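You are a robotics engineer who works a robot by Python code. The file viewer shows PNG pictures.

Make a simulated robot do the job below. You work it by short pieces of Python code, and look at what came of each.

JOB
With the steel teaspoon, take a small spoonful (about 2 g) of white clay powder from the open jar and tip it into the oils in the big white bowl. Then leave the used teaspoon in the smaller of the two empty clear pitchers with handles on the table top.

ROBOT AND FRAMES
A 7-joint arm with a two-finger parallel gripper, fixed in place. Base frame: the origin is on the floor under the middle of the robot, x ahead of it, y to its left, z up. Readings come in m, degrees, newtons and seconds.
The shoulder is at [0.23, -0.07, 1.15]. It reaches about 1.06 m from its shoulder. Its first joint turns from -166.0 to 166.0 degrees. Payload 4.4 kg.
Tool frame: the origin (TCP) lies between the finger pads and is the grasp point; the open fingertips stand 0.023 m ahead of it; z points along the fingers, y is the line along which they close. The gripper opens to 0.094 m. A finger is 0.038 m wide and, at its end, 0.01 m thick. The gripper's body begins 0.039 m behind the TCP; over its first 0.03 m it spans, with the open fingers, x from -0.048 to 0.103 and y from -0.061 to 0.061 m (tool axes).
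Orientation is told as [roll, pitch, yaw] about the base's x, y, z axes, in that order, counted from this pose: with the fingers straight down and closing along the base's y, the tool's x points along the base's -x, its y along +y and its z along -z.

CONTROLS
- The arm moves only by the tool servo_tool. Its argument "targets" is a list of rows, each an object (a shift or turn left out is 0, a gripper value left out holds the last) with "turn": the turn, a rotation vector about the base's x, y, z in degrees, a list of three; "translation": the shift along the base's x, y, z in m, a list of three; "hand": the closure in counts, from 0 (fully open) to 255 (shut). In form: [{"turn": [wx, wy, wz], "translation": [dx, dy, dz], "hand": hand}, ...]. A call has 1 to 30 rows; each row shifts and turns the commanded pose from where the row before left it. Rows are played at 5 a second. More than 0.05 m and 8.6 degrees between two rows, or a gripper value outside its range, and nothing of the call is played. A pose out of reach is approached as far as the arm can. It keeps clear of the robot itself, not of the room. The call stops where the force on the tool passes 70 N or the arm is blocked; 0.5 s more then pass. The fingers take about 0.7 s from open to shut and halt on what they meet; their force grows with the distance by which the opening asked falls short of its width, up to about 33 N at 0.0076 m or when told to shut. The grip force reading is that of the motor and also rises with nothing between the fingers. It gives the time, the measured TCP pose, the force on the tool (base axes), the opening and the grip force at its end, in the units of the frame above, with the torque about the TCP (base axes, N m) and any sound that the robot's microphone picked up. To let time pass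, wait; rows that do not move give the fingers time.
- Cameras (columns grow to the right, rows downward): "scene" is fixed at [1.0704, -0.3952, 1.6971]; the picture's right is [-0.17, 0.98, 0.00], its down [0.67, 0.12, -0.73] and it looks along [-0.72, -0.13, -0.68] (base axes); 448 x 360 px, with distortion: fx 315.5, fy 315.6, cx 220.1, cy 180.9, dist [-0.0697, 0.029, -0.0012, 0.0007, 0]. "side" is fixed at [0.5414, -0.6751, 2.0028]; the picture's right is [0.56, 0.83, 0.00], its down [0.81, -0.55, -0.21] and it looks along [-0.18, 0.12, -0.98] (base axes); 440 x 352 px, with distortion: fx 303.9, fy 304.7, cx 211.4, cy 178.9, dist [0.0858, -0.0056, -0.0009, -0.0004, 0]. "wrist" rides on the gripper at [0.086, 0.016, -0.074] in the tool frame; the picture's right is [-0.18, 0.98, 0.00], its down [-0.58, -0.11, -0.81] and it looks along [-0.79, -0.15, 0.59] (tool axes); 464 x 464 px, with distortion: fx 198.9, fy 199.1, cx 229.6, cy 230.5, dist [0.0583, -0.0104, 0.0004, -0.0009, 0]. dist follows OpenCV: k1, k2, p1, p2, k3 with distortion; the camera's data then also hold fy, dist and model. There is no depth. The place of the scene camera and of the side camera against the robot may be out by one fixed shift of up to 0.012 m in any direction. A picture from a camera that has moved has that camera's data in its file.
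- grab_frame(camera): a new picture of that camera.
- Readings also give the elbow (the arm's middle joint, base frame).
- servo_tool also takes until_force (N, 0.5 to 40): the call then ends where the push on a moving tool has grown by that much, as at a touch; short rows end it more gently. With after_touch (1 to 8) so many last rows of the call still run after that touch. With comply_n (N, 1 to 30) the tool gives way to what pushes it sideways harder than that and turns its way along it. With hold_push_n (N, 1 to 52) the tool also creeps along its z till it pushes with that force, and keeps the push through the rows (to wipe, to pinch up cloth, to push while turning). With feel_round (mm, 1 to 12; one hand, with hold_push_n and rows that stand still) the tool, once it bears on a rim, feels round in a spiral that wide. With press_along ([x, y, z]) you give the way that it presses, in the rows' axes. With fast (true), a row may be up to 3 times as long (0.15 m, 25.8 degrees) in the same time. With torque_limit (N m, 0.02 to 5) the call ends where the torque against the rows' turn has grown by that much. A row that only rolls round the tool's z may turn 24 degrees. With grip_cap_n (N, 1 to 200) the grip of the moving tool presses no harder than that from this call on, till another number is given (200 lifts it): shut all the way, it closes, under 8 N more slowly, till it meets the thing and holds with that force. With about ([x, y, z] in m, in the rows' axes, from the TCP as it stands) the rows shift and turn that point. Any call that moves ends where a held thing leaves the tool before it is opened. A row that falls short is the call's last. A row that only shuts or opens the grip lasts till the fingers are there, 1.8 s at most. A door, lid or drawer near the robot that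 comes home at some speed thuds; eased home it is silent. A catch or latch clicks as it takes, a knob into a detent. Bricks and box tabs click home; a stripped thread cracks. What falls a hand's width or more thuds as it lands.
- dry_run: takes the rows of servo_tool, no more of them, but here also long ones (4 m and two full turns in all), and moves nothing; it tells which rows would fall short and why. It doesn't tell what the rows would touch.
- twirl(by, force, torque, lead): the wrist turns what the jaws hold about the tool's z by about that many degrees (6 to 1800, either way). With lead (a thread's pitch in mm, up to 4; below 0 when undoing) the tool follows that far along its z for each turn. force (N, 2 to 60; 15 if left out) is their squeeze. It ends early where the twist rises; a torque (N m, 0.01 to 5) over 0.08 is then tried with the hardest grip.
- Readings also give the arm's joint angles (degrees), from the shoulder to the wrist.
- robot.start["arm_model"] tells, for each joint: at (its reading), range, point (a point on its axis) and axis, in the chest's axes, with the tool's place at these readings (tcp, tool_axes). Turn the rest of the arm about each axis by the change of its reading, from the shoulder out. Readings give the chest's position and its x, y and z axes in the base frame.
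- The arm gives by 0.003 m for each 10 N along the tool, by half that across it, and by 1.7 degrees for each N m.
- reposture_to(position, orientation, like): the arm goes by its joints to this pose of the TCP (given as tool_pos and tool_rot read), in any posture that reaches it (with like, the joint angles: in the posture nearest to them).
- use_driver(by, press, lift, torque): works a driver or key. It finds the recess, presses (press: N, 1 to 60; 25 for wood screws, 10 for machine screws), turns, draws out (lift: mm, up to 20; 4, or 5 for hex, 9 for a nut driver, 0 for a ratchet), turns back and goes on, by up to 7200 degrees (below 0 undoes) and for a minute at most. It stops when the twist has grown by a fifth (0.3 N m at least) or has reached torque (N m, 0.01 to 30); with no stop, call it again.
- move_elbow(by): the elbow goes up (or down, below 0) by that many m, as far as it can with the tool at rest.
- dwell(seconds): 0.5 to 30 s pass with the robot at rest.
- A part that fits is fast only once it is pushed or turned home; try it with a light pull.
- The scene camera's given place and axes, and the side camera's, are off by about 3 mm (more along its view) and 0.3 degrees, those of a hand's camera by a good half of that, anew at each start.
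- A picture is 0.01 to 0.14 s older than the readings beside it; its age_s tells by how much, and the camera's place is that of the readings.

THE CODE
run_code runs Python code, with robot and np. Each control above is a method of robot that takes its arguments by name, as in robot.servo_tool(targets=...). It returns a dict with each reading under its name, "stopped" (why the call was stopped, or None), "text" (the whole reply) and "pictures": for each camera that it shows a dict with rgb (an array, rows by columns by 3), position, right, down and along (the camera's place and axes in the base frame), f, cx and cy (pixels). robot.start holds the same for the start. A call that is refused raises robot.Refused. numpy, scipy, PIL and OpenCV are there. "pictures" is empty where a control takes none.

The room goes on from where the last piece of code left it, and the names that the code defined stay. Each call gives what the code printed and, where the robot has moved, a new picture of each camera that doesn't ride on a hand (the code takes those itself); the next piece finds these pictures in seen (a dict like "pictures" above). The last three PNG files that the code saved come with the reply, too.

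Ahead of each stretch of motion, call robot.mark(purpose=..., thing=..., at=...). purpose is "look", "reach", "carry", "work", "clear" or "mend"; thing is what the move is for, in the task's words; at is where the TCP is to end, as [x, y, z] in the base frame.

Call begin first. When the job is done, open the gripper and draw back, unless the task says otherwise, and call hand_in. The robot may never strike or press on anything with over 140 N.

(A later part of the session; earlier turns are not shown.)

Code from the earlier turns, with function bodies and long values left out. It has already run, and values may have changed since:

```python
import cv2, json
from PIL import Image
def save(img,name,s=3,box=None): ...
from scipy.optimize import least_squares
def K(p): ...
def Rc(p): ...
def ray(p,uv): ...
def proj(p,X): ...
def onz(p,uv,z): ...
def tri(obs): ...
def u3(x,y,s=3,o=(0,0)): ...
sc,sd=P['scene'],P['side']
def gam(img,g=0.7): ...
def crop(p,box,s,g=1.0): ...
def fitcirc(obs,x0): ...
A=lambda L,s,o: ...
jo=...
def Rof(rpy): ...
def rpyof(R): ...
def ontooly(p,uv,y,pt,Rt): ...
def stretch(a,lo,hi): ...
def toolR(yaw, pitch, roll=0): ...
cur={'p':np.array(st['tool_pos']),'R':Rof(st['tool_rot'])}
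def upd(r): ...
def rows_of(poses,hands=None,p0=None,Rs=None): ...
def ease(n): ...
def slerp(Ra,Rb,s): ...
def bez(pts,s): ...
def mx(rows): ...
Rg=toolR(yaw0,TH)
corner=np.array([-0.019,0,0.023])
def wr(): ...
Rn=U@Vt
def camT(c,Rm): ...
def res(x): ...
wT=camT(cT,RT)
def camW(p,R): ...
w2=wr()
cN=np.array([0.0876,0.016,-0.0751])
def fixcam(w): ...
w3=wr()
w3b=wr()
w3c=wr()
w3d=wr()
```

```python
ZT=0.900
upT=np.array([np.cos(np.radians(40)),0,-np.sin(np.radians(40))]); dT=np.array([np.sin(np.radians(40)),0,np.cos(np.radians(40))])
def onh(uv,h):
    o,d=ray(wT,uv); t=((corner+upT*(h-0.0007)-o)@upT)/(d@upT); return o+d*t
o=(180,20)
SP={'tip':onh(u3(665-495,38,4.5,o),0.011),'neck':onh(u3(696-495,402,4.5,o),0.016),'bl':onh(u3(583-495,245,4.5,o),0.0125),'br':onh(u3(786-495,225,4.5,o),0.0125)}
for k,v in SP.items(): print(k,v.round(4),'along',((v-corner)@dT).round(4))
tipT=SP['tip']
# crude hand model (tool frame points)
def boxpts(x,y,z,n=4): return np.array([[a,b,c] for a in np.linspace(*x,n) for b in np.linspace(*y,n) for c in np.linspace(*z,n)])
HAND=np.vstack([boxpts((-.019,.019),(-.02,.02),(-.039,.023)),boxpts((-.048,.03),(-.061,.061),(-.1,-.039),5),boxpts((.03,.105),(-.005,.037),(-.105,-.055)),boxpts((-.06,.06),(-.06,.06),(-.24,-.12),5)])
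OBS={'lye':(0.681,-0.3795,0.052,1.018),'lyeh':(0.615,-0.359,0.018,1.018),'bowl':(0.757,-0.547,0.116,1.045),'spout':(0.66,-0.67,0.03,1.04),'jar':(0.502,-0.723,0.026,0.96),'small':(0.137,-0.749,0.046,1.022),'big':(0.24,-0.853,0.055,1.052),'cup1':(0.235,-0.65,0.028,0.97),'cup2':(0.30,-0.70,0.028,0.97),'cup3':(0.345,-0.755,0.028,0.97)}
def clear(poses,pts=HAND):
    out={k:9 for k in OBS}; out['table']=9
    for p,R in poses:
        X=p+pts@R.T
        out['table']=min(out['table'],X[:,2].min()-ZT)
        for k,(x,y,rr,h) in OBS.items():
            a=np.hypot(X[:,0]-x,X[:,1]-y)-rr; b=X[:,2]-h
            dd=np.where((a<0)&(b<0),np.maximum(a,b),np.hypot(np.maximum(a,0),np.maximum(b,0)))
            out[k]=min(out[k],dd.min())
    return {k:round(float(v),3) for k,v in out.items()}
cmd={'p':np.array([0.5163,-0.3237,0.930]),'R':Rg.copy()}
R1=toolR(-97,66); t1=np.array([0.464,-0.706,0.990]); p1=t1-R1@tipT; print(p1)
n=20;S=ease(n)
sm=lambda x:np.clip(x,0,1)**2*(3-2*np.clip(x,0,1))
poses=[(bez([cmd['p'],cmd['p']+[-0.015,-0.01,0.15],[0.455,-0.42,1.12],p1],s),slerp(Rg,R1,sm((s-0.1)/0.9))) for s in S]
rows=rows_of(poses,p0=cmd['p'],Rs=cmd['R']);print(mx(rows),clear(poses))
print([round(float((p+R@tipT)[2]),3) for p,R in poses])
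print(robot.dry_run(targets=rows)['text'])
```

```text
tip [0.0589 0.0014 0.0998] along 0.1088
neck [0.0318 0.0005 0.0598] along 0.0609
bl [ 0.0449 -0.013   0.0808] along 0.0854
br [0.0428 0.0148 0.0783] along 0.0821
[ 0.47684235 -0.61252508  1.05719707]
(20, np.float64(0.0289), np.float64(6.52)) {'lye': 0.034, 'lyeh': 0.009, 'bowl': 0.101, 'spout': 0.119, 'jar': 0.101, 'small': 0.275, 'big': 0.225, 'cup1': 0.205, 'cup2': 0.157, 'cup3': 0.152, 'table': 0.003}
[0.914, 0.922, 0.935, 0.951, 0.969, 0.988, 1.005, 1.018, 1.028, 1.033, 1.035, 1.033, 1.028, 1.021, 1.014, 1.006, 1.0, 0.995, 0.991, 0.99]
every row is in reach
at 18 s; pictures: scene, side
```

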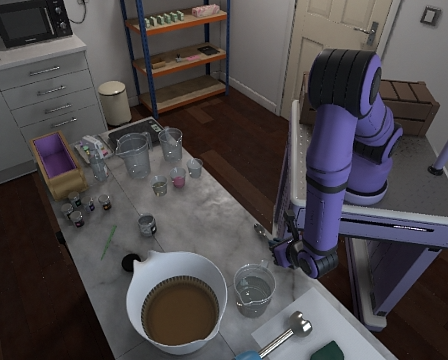

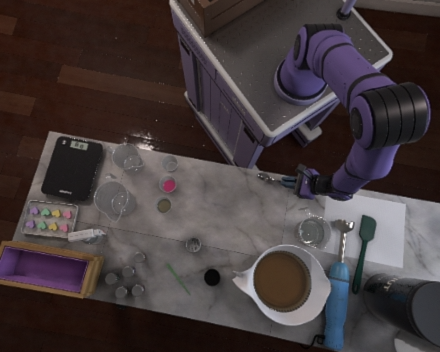

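```python
poses=[(bez([cmd['p'],cmd['p']+[-0.03,0.005,0.15],[0.45,-0.42,1.12],p1],s),slerp(Rg,R1,sm((s-0.1)/0.9))) for s in S]
print([clear([q])['lyeh'] for q in poses[:10]])
rows=rows_of(poses,p0=cmd['p'],Rs=cmd['R']);print(mx(rows))
robot.mark(purpose='carry',thing='steel teaspoon to the open jar',at=[float(v) for v in p1])
r=upd(robot.servo_tool(targets=rows))
cmd={'p':p1.copy(),'R':R1.copy()}
w4=wr()
save(w4['rgb'],'wrist.png',2)
Image.fromarray(crop(w4,(130,0,280,130),8,.7)).save('a.png')
```

```text
[0.012, 0.013, 0.014, 0.016, 0.017, 0.017, 0.021, 0.032, 0.049, 0.066]
(20, np.float64(0.0298), np.float64(6.52))
{'stopped': None, 'clock': 22.5, 'tool_pos': [0.4759, -0.6113, 1.0572], 'tool_rot': [0.1, 23.8, 82.9], 'wrist_force': [0.2, -0.8, -0.5], 'moment': [0.0, -0.02, 0.0], 'width': 0.0072, 'grip_force': 33.3, 'joint angles': [75.7, 30.4, 17.5, 116.1, -59.3, 26.1, -92.4]}
["joints allow a turn about the tool's z of: [360.0, -90.0]"]
at 23 s; pictures: scene, side, wrist.png, a.png
```

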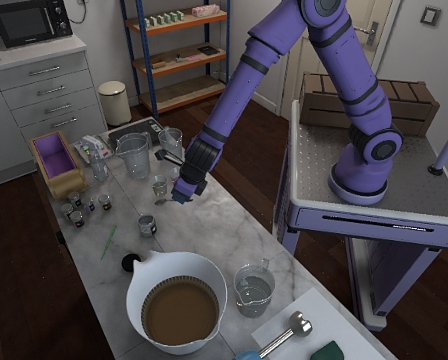

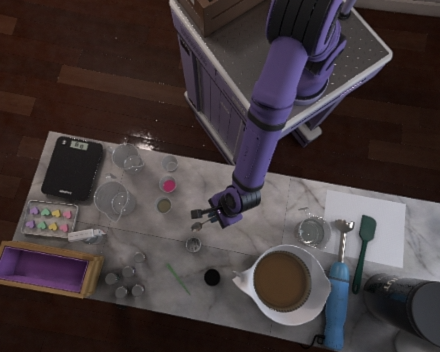

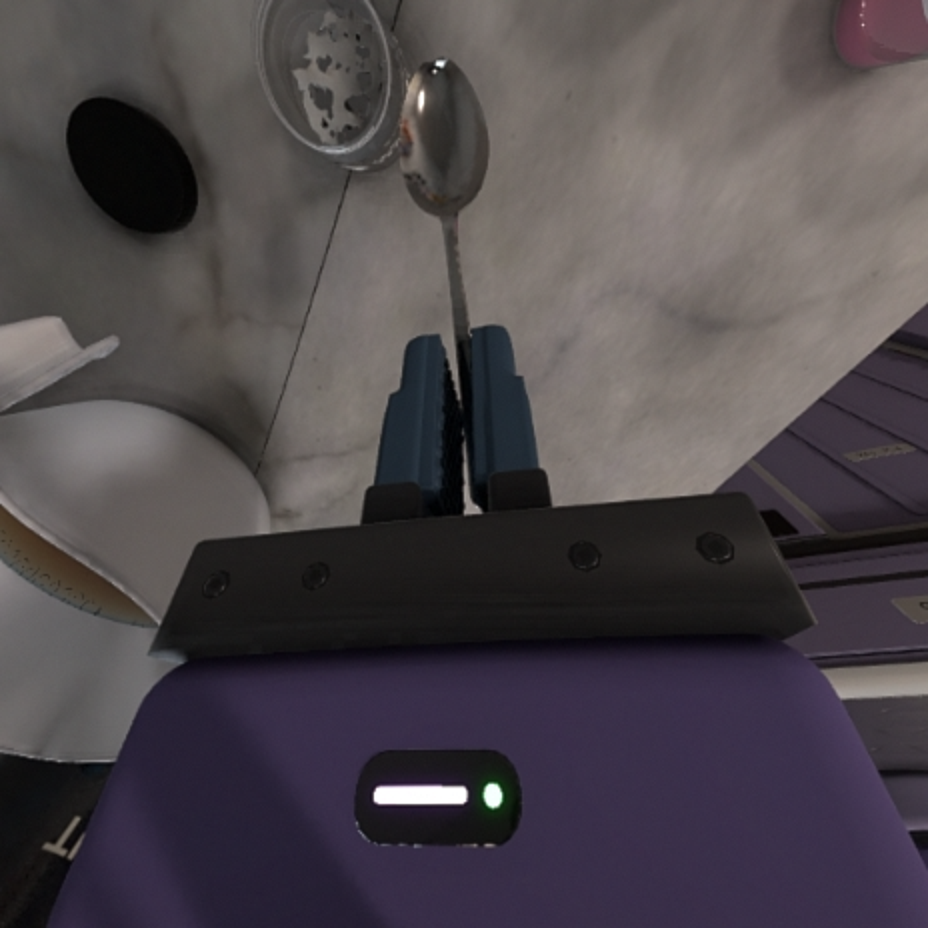

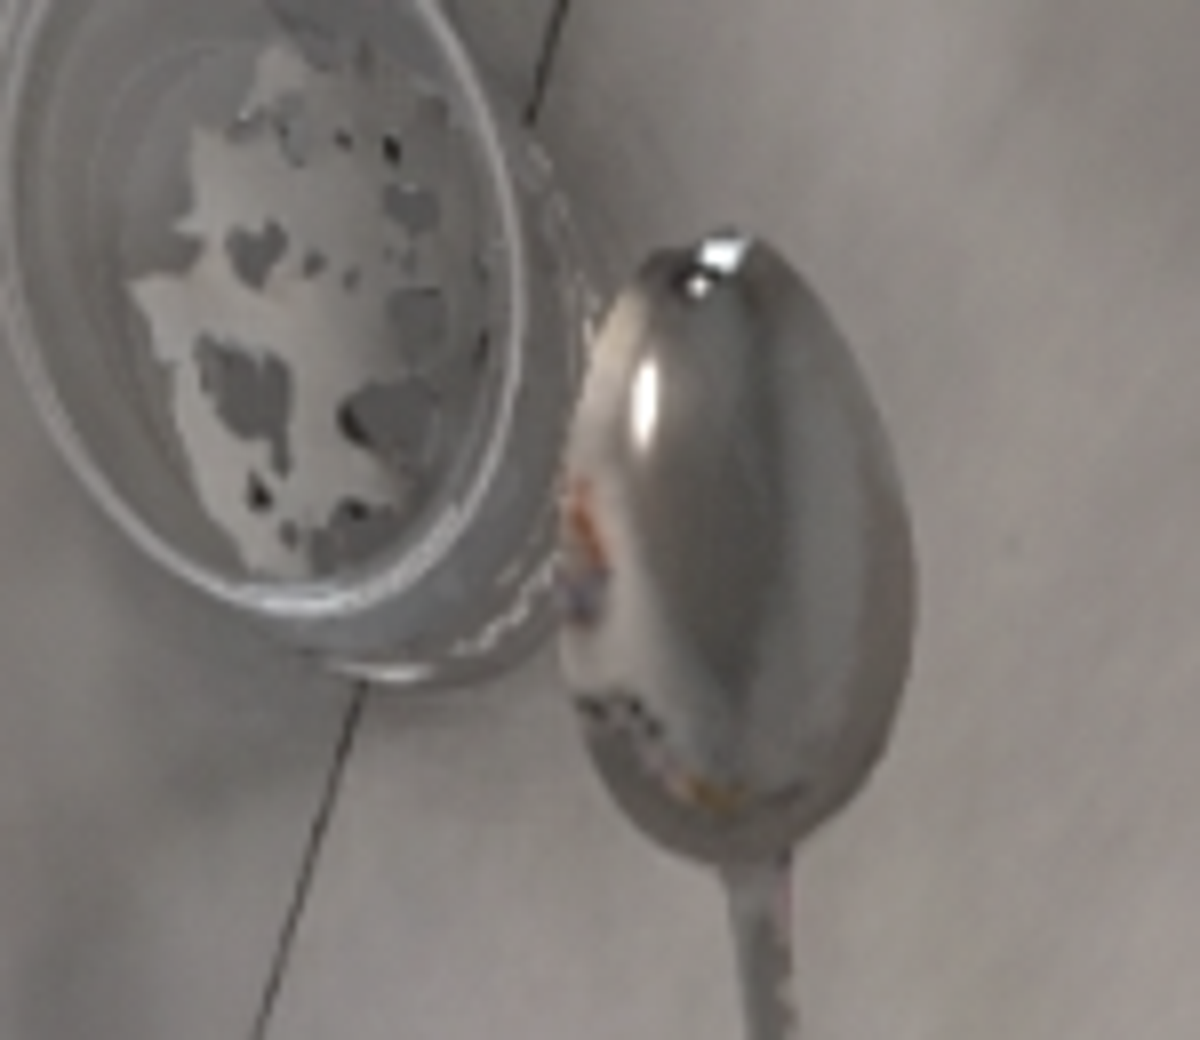

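```python
def pose_from_cam(w):
    R=Rc(w).T@Rn; return w['position']-R@cN,R
print(pose_from_cam(w4)[0],rpyof(pose_from_cam(w4)[1]),cmd['p'],rpyof(cmd['R']))
pm=(cmd['p']+cur['p'])/2
wc4=camW(pm,cmd['R'])
sc4,sd4=seen['scene'],seen['side']
o=(130,0)
rim4=A([(12,130),(22,330),(80,460),(170,560),(290,607),(400,570),(480,470),(518,330),(505,180),(440,30),(35,10)],8,o)
for c in (w4,wc4):
    print('rim',fitcirc([(c,rim4),jo[2]],[0.5,-0.72,.955,0.023]))
    for z in (0.95,0.955,0.96):
        X=np.array([onz(c,u,z) for u in rim4]); s_=least_squares(lambda x:np.hypot(X[:,0]-x[0],X[:,1]-x[1])-x[2],[0.5,-0.72,0.02]); print(z,s_.x.round(4),np.abs(s_.fun).max().round(4))
def virt(p,target,f=2200,n=800,up=None):
    z=np.array(target)-p['position'];z/=np.linalg.norm(z); dn=Rc(p)[1] if up is None else -np.array(up); x=np.cross(dn,z);x/=np.linalg.norm(x);y=np.cross(z,x)
    v=dict(position=p['position'],right=x,down=y,along=z,f=f,fy=f,cx=n/2,cy=n/2,dist=np.zeros(5))
    g=np.mgrid[0:n,0:n];D=((g[1]-n/2)/f)[...,None]*x+((g[0]-n/2)/f)[...,None]*y+z
    uv=proj(p,p['position']+D.reshape(-1,3)).reshape(n,n,2).astype(np.float32)
    v['rgb']=cv2.remap(np.asarray(p['rgb']),uv[...,0],uv[...,1],cv2.INTER_CUBIC); return v
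def circ(c,r,z):
    t=np.linspace(0,2*np.pi,60);return np.c_[c[0]+r*np.cos(t),c[1]+r*np.sin(t),np.full_like(t,z)]
def draw(img,p,X,col,closed=False):
    cv2.polylines(img,[np.round(proj(p,X)*16).astype(np.int32)],closed,col,1,cv2.LINE_AA,4)
def avg(cam,n=5):
    f=[robot.grab_frame(camera=cam)['pictures'][cam] for i in range(n)]; return np.mean([q['rgb'] for q in f],0).astype(np.uint8)
wc4['rgb']=avg('wrist')
v=virt(wc4,[0.502,-0.723,0.93],2400,900)
Image.fromarray(stretch(v['rgb'].astype(float),20,160)).save('a.png')
Image.fromarray(np.hstack([crop(sc4,(125,180,205,245),10,.7),crop(sd4,(175,195,245,260),10,.7)])).save('b.png')
```

```text
[ 0.47608361 -0.61162976  1.05658168] [1.55328346e-02 2.39733455e+01 8.28941127e+01] [ 0.47684235 -0.61252508  1.05719707] [ 0. 24. 83.]
rim (array([ 0.5037, -0.726 ,  0.9524,  0.0242]), np.float64(0.51))
0.95 [ 0.5042 -0.7269  0.0246] 0.0008
0.955 [ 0.503  -0.7253  0.024 ] 0.0008
0.96 [ 0.5018 -0.7236  0.0235] 0.0008
rim (array([ 0.506 , -0.7255,  0.9515,  0.0241]), np.float64(0.51))
0.95 [ 0.5065 -0.7259  0.0243] 0.0008
0.955 [ 0.5053 -0.7243  0.0237] 0.0008
0.96 [ 0.5041 -0.7227  0.0232] 0.0007
at 23 s; pictures: a.png, b.png
```

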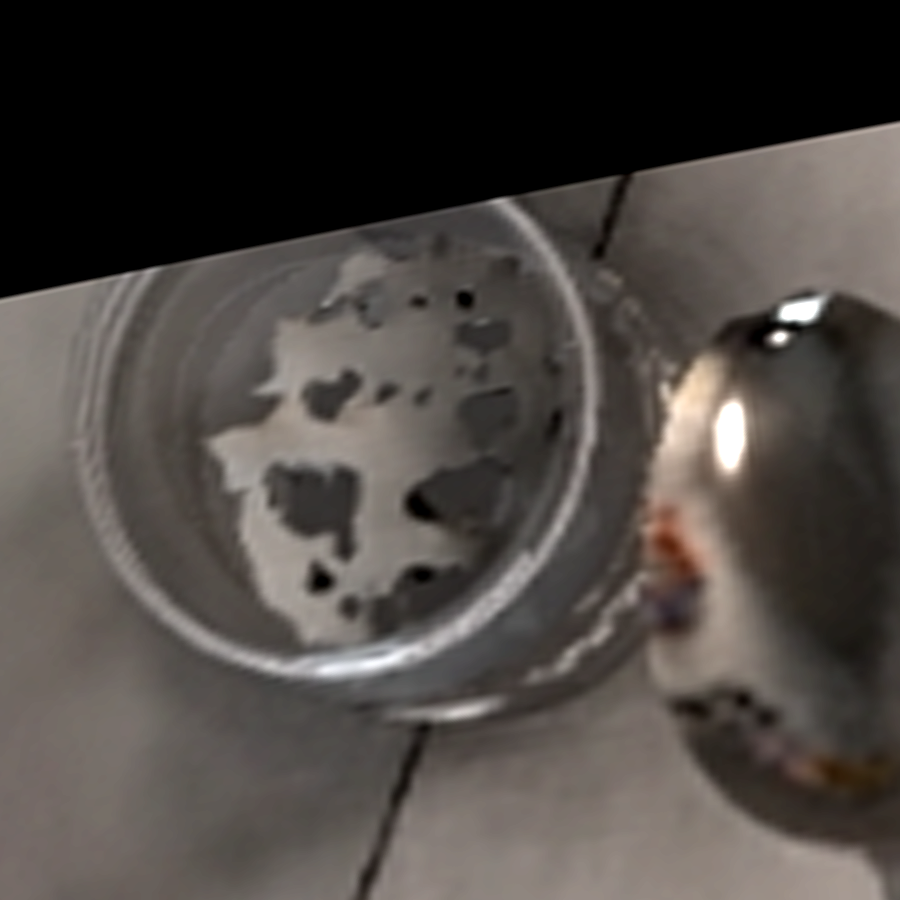

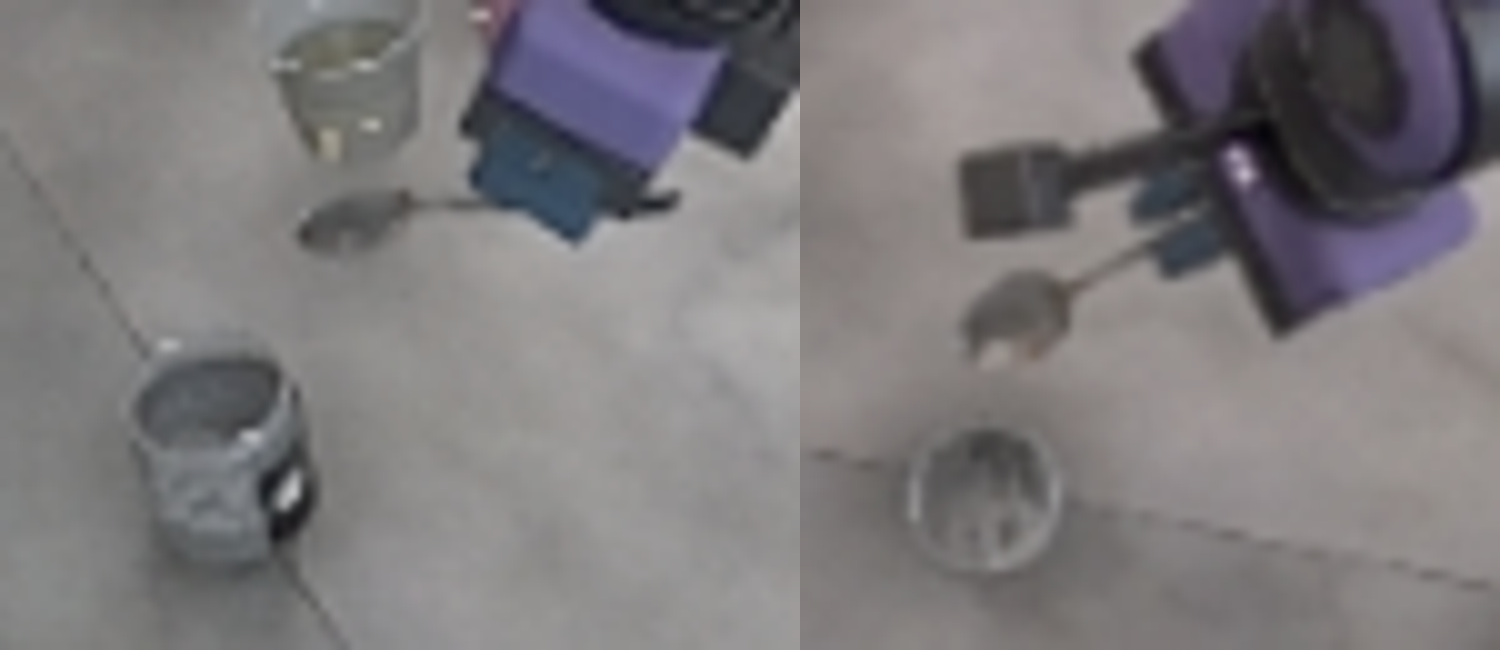

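```python
J=np.array([0.506,-0.7255]);ZR=0.9515
img=np.ascontiguousarray(stretch(v['rgb'].astype(float),20,160))
for z,col,rr in ((0.9515,(255,0,0),0.0241),(0.93,(255,255,0),0.0235),(0.92,(0,255,0),0.0235),(0.91,(0,255,255),0.0235),(0.90,(255,0,255),0.0255)):
    draw(img,v,circ(J,rr,z),col)
Image.fromarray(img).save('a.png')
sc4=dict(sc4,rgb=avg('scene',8)); sd4=dict(sd4,rgb=avg('side',8))
Jf=np.array([0.5034,-0.7235]); off=0.9661-0.9515
vs=virt(sc4,[Jf[0],Jf[1],0.94],7000,650,up=[0,0,1]); raw=stretch(vs['rgb'].astype(float),30,150); img=raw.copy()
for z,col,rr in ((0.9515,(255,0,0),0.0241),(0.93,(255,255,0),0.0235),(0.92,(0,255,0),0.0235),(0.91,(0,255,255),0.0235),(0.90,(255,0,255),0.0255)):
    draw(img,vs,circ(Jf,rr,z+off),col)
Image.fromarray(np.hstack([raw,img])).save('b.png')
```

```text
at 23 s; pictures: a.png, b.png
```

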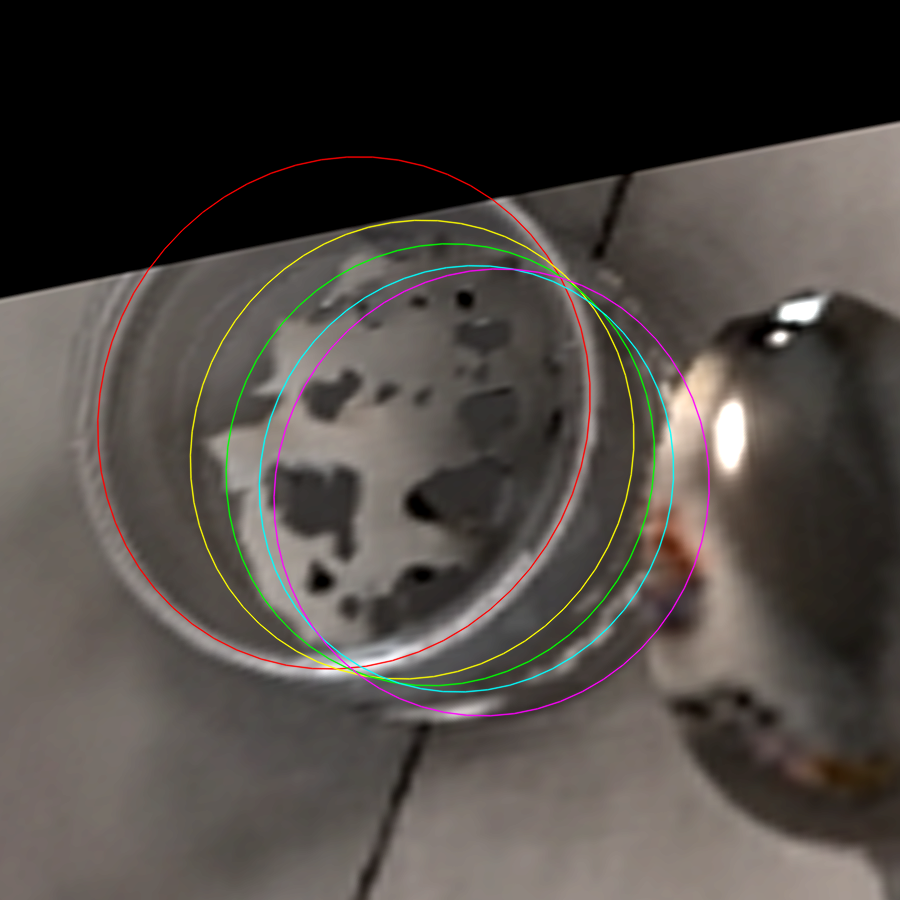

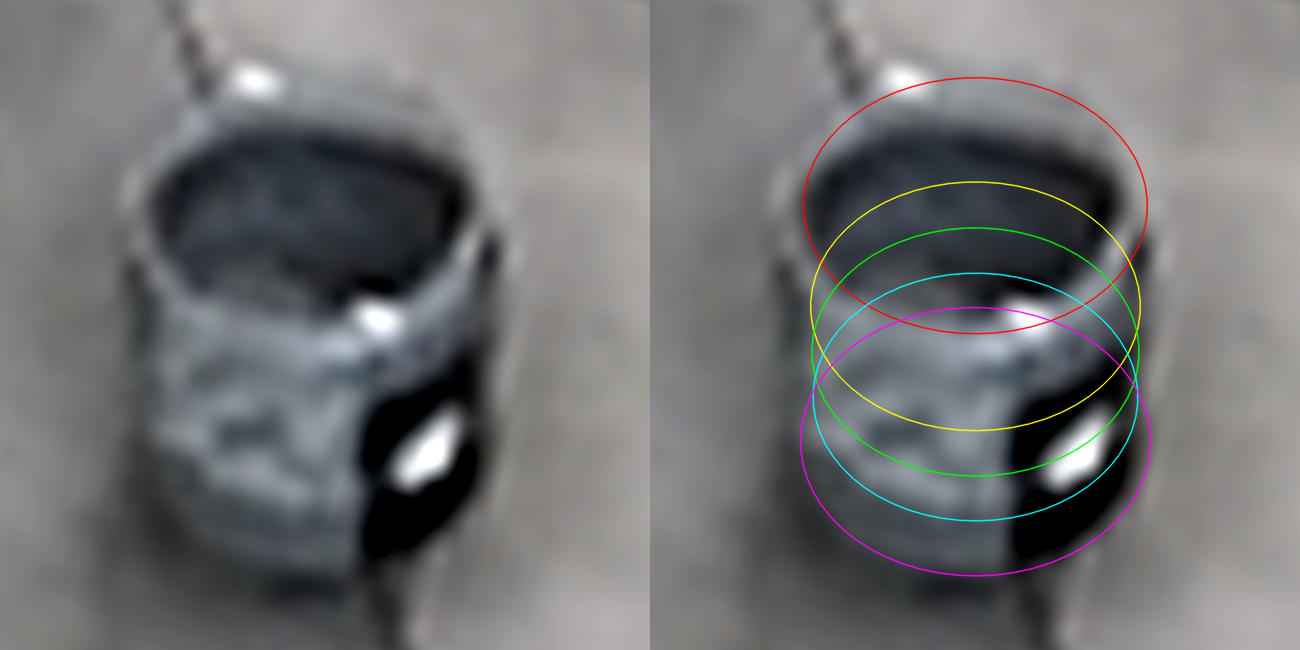

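```python
def T2W(X,p=None,R=None):
    p=pm if p is None else p; R=cmd['R'] if R is None else R; return p+np.atleast_2d(X)@R.T
vs=virt(sc4,T2W(corner+dT*0.045)[0]+[0,0,0.005],7000,1200,up=[0,0,1])
raw=stretch(vs['rgb'].astype(float),10,170)[350:850]
img=np.ascontiguousarray(stretch(vs['rgb'].astype(float),10,170))
for y in (-0.0036,-0.0136):
    draw(img,vs,T2W([[.019,y,-.039],[.019,y,.023],[-.019,y,.023],[-.019,y,-.039]]),(255,0,0))
o=(130,0)
SP={'tip':onh(u3(695,236,8,o),0.010),'neck':onh(u3(757,862,8,o),0.015),'bl':onh(u3(557,590,8,o),0.0115),'br':onh(u3(918,600,8,o),0.0115)}
for k,q in SP.items():
    print(k,q.round(4),((q-corner)@dT).round(4)); cv2.circle(img,tuple(int(a) for a in proj(vs,T2W(q))[0]),3,(0,255,0),-1)
e=corner-dT*0.029+upT*0.0015; cv2.circle(img,tuple(int(a) for a in proj(vs,T2W(e))[0]),3,(0,255,0),-1)
Image.fromarray(np.vstack([raw,img[350:850]])).save('a.png')
```

```text
tip [0.0584 0.0006 0.1008] 0.1093
neck [0.032  0.0004 0.0615] 0.0623
bl [ 0.0449 -0.0131  0.0823] 0.0865
br [0.0407 0.0145 0.0774] 0.0801
at 23 s; pictures: a.png
```

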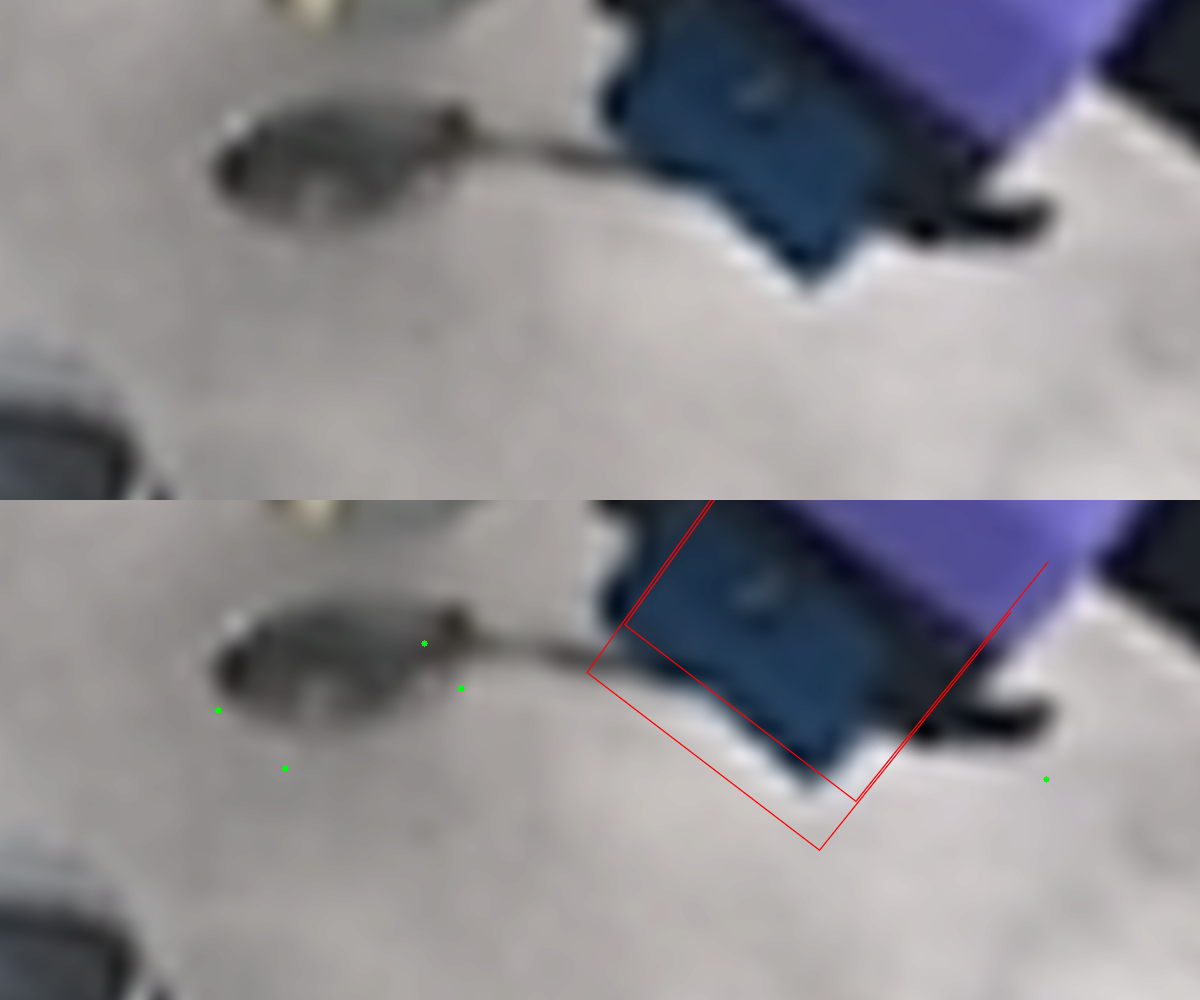

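```python
tipT=onh(u3(695,236,8,(130,0)),0.008); print(tipT.round(4),(tipT-corner)@dT)
yT=np.array([0,1.,0])
def spoon_pts():
    pts=[]
    ss=[0,0.002,0.005,0.01,0.015,0.02,0.025,0.03,0.035,0.04,0.044,0.047]
    hw=[0.003,0.0055,0.008,0.011,0.0128,0.0137,0.014,0.0136,0.0125,0.010,0.0068,0.003]
    dp=[0.0005,0.002,0.0035,0.0058,0.0075,0.0085,0.009,0.009,0.008,0.0062,0.004,0.002]
    for s,wd,de in zip(ss,hw,dp):
        for a in np.linspace(-1,1,9):
            pts.append([-s,a*wd,0.11*s-de*(1-a*a)**0.8])
    for s,h in zip(np.arange(0.05,0.141,0.002),np.interp(np.arange(0.05,0.141,0.002),[0.05,0.06,0.075,0.11,0.14],[0.0045,0.005,0.0035,-0.002,-0.005])):
        for a in (-1,0,1): pts.append([-s,a*0.0025,h])
    pts=np.array(pts); return tipT+pts[:,[0]]*dT+pts[:,[1]]*yT+pts[:,[2]]*upT
SPN=spoon_pts()
HD=-97; hv=np.array([np.cos(np.radians(HD)),np.sin(np.radians(HD)),0]); lv=toolR(HD,90)[:,1]
def spose(x,z,phi,l=0):
    R=toolR(HD,40+phi); t=np.array([J[0],J[1],z])+x*hv+l*lv; return t-R@tipT,R
RI=0.023
def jarclear(p,R):
    X=p+SPN@R.T; rr=np.hypot(X[:,0]-J[0],X[:,1]-J[1]); 
    a=np.abs(rr-(RI+0.001))-0.001; b=X[:,2]-ZR
    ins=np.where(b<0,RI-rr,np.hypot(np.maximum(a,0),b))
    return ins.min(), X[:,2].min()
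for z in (0.905,0.91,0.915,0.92,0.925,0.93,0.935,0.94,0.945,0.95,0.955):
    for phi in range(0,91):
        c,_=jarclear(*spose(0.0208,z,phi))
        if c>0.0014: print(z,'min phi',phi,round(c,4));break
for phi in (60,70,75,80,85,90):
    xs=[x for x in np.arange(-0.02,0.02,0.0005) if min(jarclear(*spose(x,z,phi))[0] for z in (0.905,0.92,0.935))>0.002]
    print(phi,round(min(xs),4))
for x in (-0.005,0,0.005,0.01,0.015,0.02):
    for phi in range(0,91):
        c,zm=jarclear(*spose(x,0.905,phi))
        if c>0.0015: print('x',x,phi,round(zm,4));break
```

```text
[0.058  0.0004 0.1034] 0.1110596645456753
0.905 min phi 44 0.0015
0.91 min phi 41 0.002
0.915 min phi 37 0.002
0.92 min phi 33 0.002
0.925 min phi 28 0.0019
0.93 min phi 22 0.0014
0.935 min phi 19 0.0018
0.94 min phi 15 0.0017
0.945 min phi 10 0.002
0.95 min phi 3 0.0016
0.955 min phi 1 0.0037
60 0.001
70 -0.005
75 -0.0075
80 -0.01
85 -0.0125
90 -0.0145
x -0.005 69 0.9048
x 0 61 0.9048
x 0.005 56 0.9047
x 0.01 52 0.9047
x 0.015 48 0.9047
x 0.02 45 0.9046
at 23 s; pictures: none, as the robot has not moved
```

```python
tA=cmd['p']+cmd['R']@tipT
pE,RE=spose(-0.0065,0.926,78); tE=pE+RE@tipT
n=19;S=ease(n)
poses=[]
for s in S:
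    R=slerp(cmd['R'],RE,sm(s/0.8)); t=bez([tA,[tE[0],tE[1],0.995],[tE[0],tE[1],0.99],[tE[0],tE[1],0.975],tE],s)
    poses.append((t-R@tipT,R))
rows=rows_of(poses,p0=cmd['p'],Rs=cmd['R']);print(mx(rows),clear(poses))
print([round(float(jarclear(*q)[0]),4) for q in poses])
dr=robot.dry_run(targets=rows)['text'];print(dr)
```

```text
(19, np.float64(0.016), np.float64(7.9)) {'lye': 0.182, 'lyeh': 0.197, 'bowl': 0.091, 'spout': 0.089, 'jar': 0.055, 'small': 0.262, 'big': 0.159, 'cup1': 0.206, 'cup2': 0.156, 'cup3': 0.117, 'table': 0.115}
[0.0386, 0.038, 0.0374, 0.0373, 0.0379, 0.0384, 0.0386, 0.038, 0.0362, 0.0329, 0.0285, 0.0233, 0.0181, 0.0137, 0.01, 0.0073, 0.0059, 0.0052, 0.0052]
every row is in reach
at 23 s; pictures: scene, side
```

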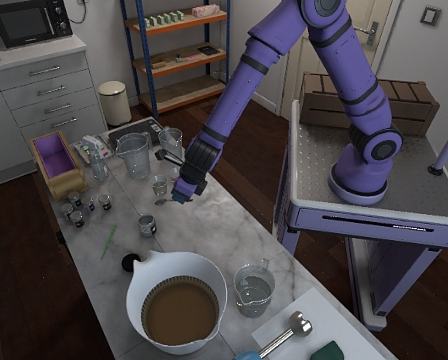

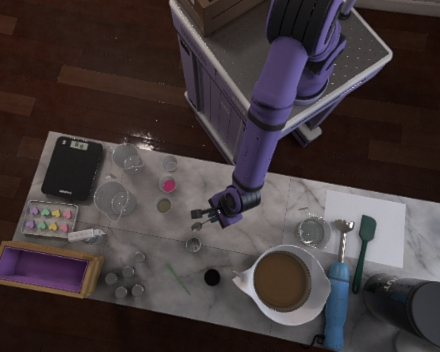

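```python
n=23;S=ease(n)
poses=[]
for s in S:
    R=slerp(cmd['R'],RE,sm(s/0.74)); t=bez([tA,[tE[0],tE[1],0.995],[tE[0],tE[1],0.99],[tE[0],tE[1],0.975],tE],s)
    poses.append((t-R@tipT,R))
rows=rows_of(poses,p0=cmd['p'],Rs=cmd['R']);print(mx(rows))
robot.mark(purpose='work',thing='white clay powder in the open jar',at=[float(v) for v in pE])
r=upd(robot.servo_tool(targets=rows))
cmd={'p':pE.copy(),'R':RE.copy()}
def look(name='a.png',n=3):
    w=wr(); w['rgb']=avg('wrist',n)
    pc,Rcm=pose_from_cam(w); print('cmd',cmd['p'].round(4),rpyof(cmd['R']).round(2),'cam',pc.round(4),rpyof(Rcm).round(2))
    wc=camW(cmd['p'],cmd['R']); wc['rgb']=w['rgb']
    return w,wc
def show(wc,name='a.png',zs=((0.9515,(255,0,0),0.0241),(0.917,(0,255,0),0.0235)),lo=10,hi=170):
    v=virt(wc,T2W(tipT-0.022*dT,cmd['p'],cmd['R'])[0],1500,700); raw=stretch(v['rgb'].astype(float),lo,hi); img=raw.copy()
    for z,col,rr in zs: draw(img,v,circ(J,rr,z),col)
    for q in proj(v,T2W(SPN[:108].reshape(12,9,3)[:,[0,8]].reshape(-1,3),cmd['p'],cmd['R'])): cv2.circle(img,(int(q[0]),int(q[1])),2,(0,255,255),-1)
    Image.fromarray(np.hstack([raw,img])).save(name)
def showscene(name='b.png'):
    s=dict(sc,rgb=avg('scene',5)); vs=virt(s,[Jf[0],Jf[1],0.96],5500,700,up=[0,0,1]); raw=stretch(vs['rgb'].astype(float),10,170); img=raw.copy()
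    o_=np.array([Jf[0]-J[0],Jf[1]-J[1],off])
    for z,col,rr in ((0.9515,(255,0,0),0.0241),(0.90,(255,0,255),0.0255)): draw(img,vs,circ(J,rr,z)+o_,col)
    for q in proj(vs,T2W(SPN[:108].reshape(12,9,3)[:,[0,8]].reshape(-1,3),cmd['p'],cmd['R'])+o_): cv2.circle(img,(int(q[0]),int(q[1])),2,(0,255,255),-1)
    draw(img,vs,T2W(SPN[109::3],cmd['p'],cmd['R'])+o_,(0,255,255))
    Image.fromarray(np.hstack([raw,img])).save(name)
w5,wc5=look(); show(wc5); showscene()
```

```text
(23, np.float64(0.0143), np.float64(6.91))
{'stopped': None, 'clock': 27.7, 'tool_pos': [0.5071, -0.7175, 1.0442], 'tool_rot': [0.3, -28.1, 83.2], 'wrist_force': [0.2, -0.4, -0.7], 'moment': [-0.02, 0.03, 0.0], 'width': 0.0072, 'grip_force': 33.7, 'joint angles': [89.9, 60.5, 40.4, 68.1, -18.0, 84.2, -137.1]}
["joints allow a turn about the tool's z of: [350.0, -50.0]"]
cmd [ 0.5075 -0.7165  1.0445] [  0. -28.  83.] cam [ 0.5073 -0.713   1.0446] [  0.09 -28.2   83.16]
at 28 s; pictures: scene, side, a.png, b.png
```

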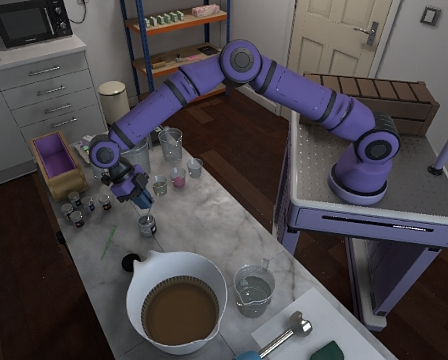

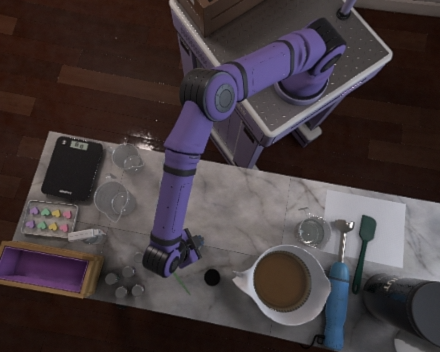

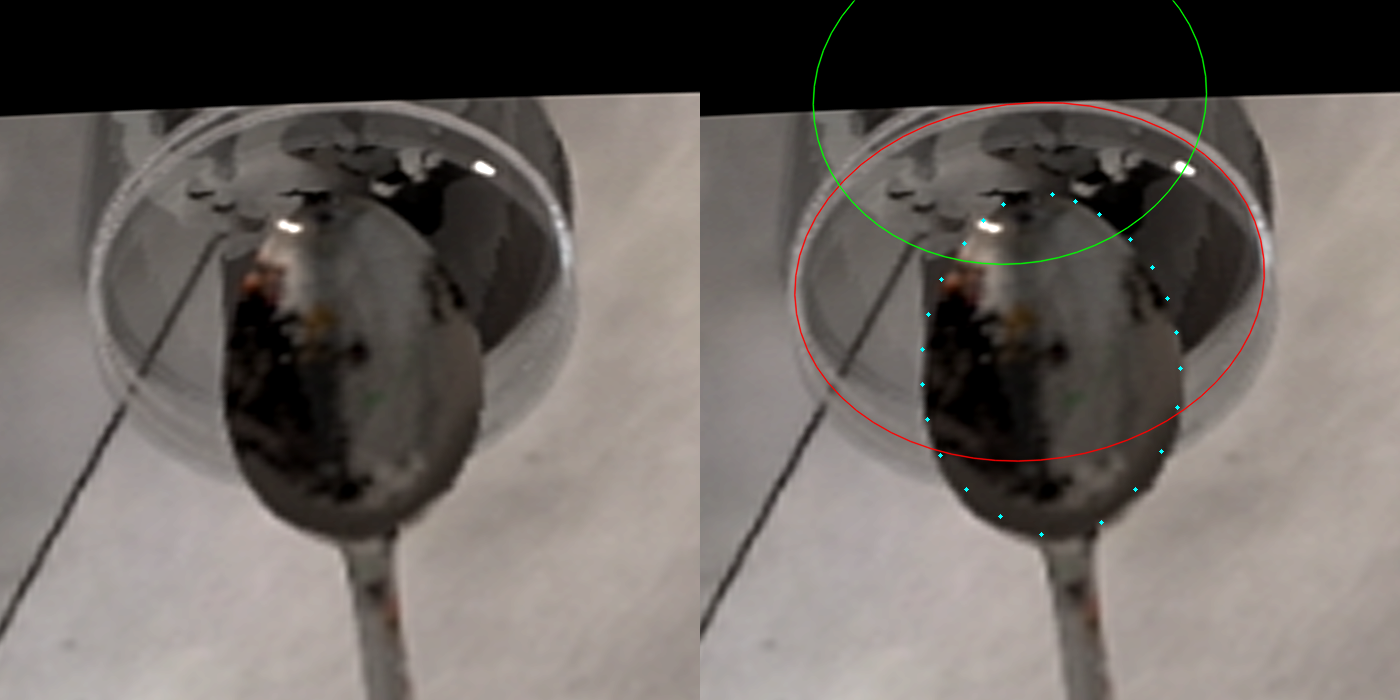

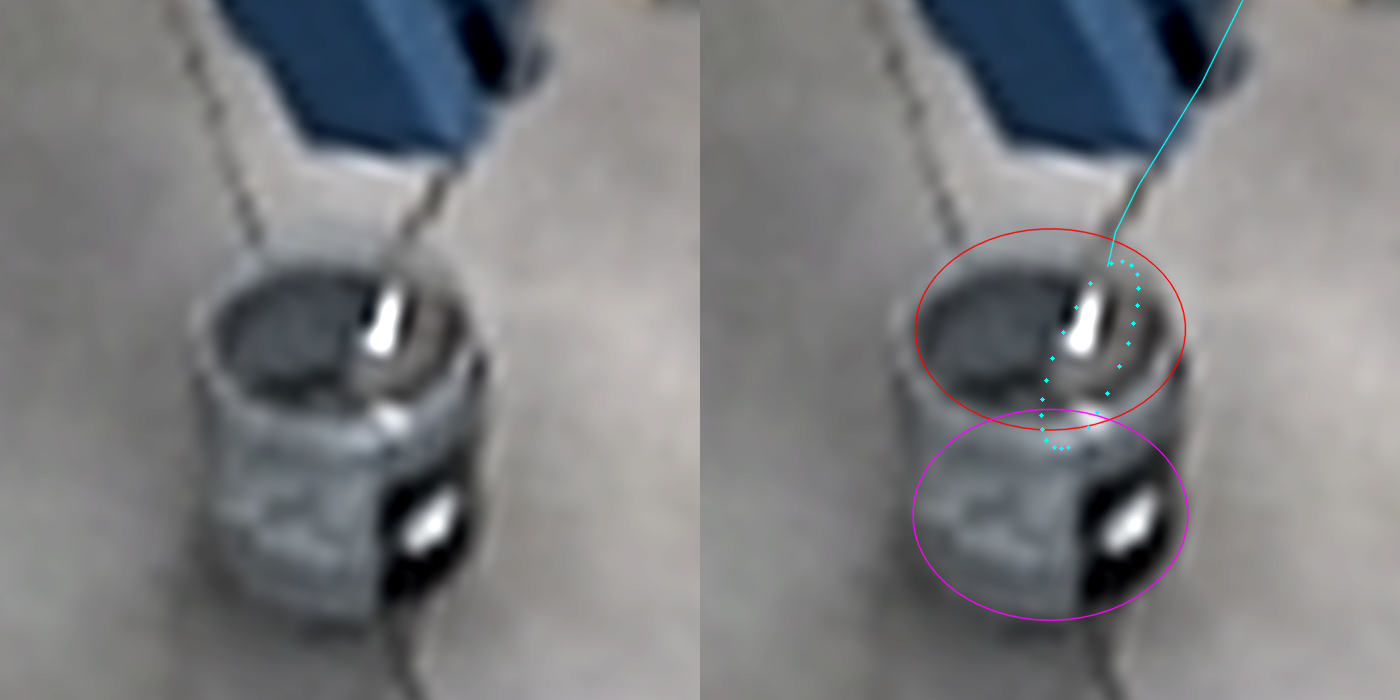

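```python
dz=[0.002]*6+[0.0015]*2+[0.001]*9
rows=[{'translation':[0,0,-z]} for z in dz]
robot.mark(purpose='work',thing='white clay powder in the open jar',at=[float(v) for v in cmd['p']-[0,0,0.022]])
r=upd(robot.servo_tool(targets=rows,until_force=2))
cmd['p']=cmd['p']-[0,0,sum(dz)]
if r['stopped']: cmd['p'][2]=cur['p'][2]
w6,wc6=look(); show(wc6); showscene()
print('tip',T2W(tipT,cmd['p'],cmd['R']))
```

```text
{'stopped': None, 'clock': 31.4, 'tool_pos': [0.5076, -0.7157, 1.0199], 'tool_rot': [0.2, -28.1, 83.2], 'wrist_force': [-0.6, -0.1, -0.1], 'moment': [0.0, 0.03, -0.01], 'width': 0.0072, 'grip_force': 32.6, 'joint angles': [89.7, 62.0, 39.8, 68.5, -18.5, 82.4, -137.4]}
["joints allow a turn about the tool's z of: [350.0, -50.0]"]
cmd [ 0.5075 -0.7165  1.0205] [  0. -28.  83.] cam [ 0.5071 -0.7157  1.0212] [ 7.000e-02 -2.811e+01  8.317e+01]
tip [[ 0.50679215 -0.71904845  0.902     ]]
at 33 s; pictures: scene, side, a.png, b.png
```

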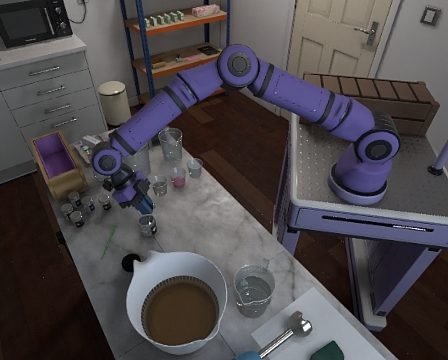

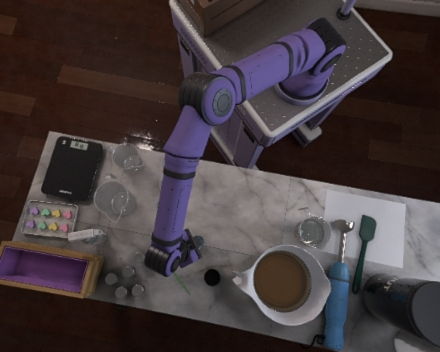

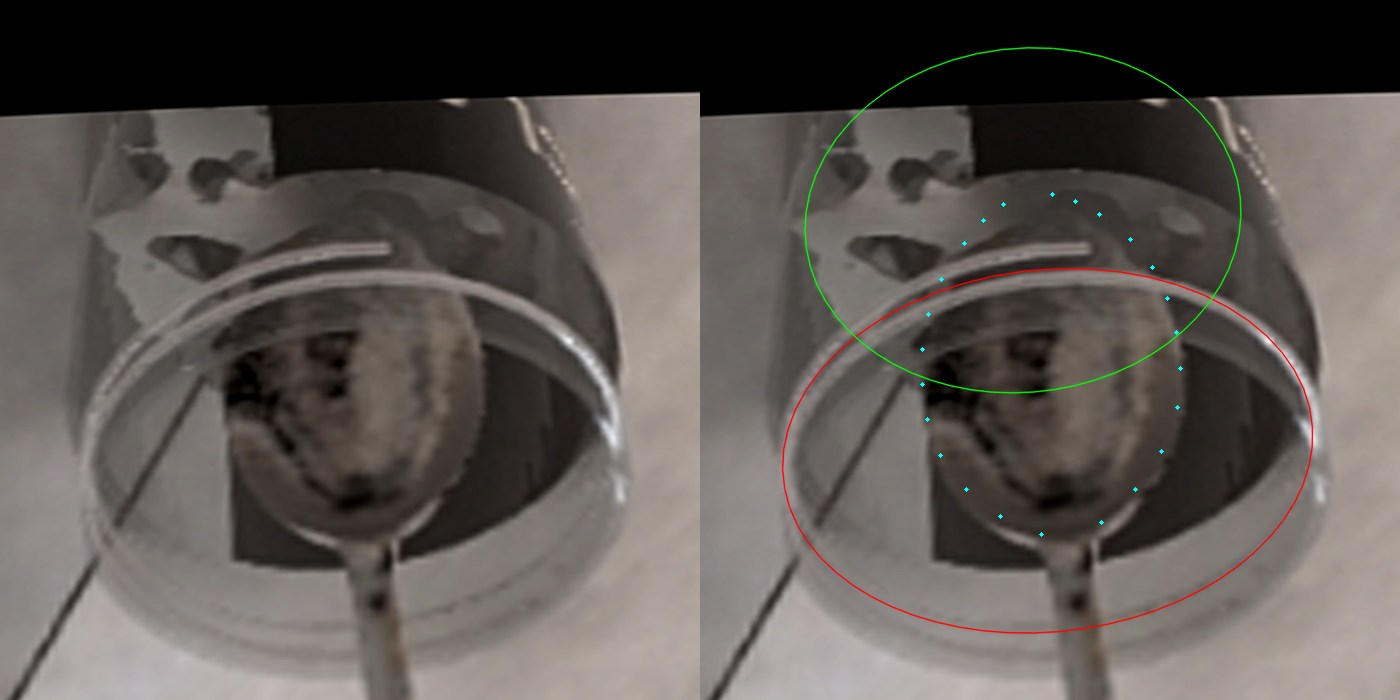

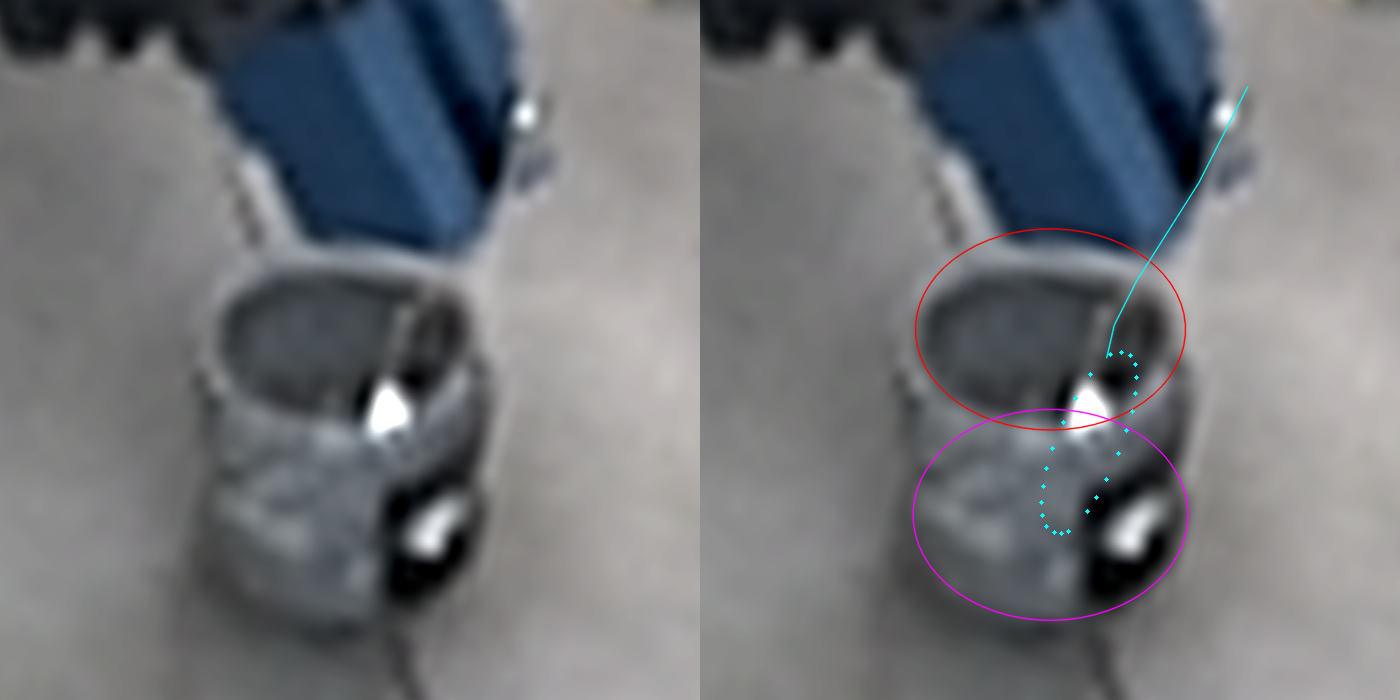

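```python
wc6['rgb']=avg('wrist',8)
v=virt(wc6,T2W(tipT-0.012*dT,cmd['p'],cmd['R'])[0],2800,1200); Image.fromarray(stretch(v['rgb'].astype(float),15,120)[100:]).save('a.png')
v7=virt(wc6,T2W(tipT-0.022*dT,cmd['p'],cmd['R'])[0],1500,700)
v5=virt(wc5,T2W(tipT-0.022*dT,pE,RE)[0],1500,700)
rim5=[(95,300),(105,235),(150,175),(230,128),(340,106),(450,122),(530,175),(566,250)]
rim6=[(88,465),(110,395),(180,328),(280,287),(380,276),(480,295),(570,345),(612,420),(100,530),(200,612),(320,642),(480,618),(580,560),(620,490)]
print(fitcirc([(v5,rim5),(wc4,rim4)],[0.506,-0.725,.9515,0.024]))
def fitz(v,pts,z):
    X=np.array([onz(v,u,z) for u in pts]); s_=least_squares(lambda x:np.hypot(X[:,0]-x[0],X[:,1]-x[1])-x[2],[0.5,-0.72,0.02]); return s_.x.round(4),np.abs(s_.fun).max().round(4)
for z in (0.950,0.9515,0.953): print(z,fitz(wc4,rim4,z),fitz(v5,rim5,z),fitz(v7,rim6,z),fitz(v7,rim6[:8],z))
r=upd(robot.dwell(seconds=1.0))
```

```text
(array([ 0.5058, -0.7255,  0.9523,  0.0243]), np.float64(0.99))
0.95 (array([ 0.5065, -0.7259,  0.0243]), np.float64(0.0008)) (array([ 0.5063, -0.7235,  0.0248]), np.float64(0.0002)) (array([ 0.5061, -0.7222,  0.025 ]), np.float64(0.0011)) (array([ 0.5065, -0.7231,  0.0244]), np.float64(0.0002))
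0.9515 (array([ 0.5061, -0.7255,  0.0241]), np.float64(0.0008)) (array([ 0.506 , -0.7248,  0.0245]), np.float64(0.0002)) (array([ 0.5057, -0.7238,  0.0246]), np.float64(0.0011)) (array([ 0.506 , -0.7247,  0.024 ]), np.float64(0.0002))
0.953 (array([ 0.5058, -0.725 ,  0.024 ]), np.float64(0.0008)) (array([ 0.5057, -0.7261,  0.0242]), np.float64(0.0002)) (array([ 0.5053, -0.7254,  0.0242]), np.float64(0.0011)) (array([ 0.5056, -0.7263,  0.0236]), np.float64(0.0002))
{'stopped': None, 'clock': 40.9, 'tool_pos': [0.5076, -0.7157, 1.0199], 'tool_rot': [0.3, -28.1, 83.2], 'wrist_force': [-0.9, -0.4, 0.4], 'moment': [-0.01, 0.01, -0.01], 'width': 0.0072, 'grip_force': 32.9, 'joint angles': [89.7, 62.0, 39.8, 68.5, -18.6, 82.4, -137.4]}
['mean force: [-0.08, -0.16, 0.31]']
at 41 s; pictures: scene, side, a.png
```

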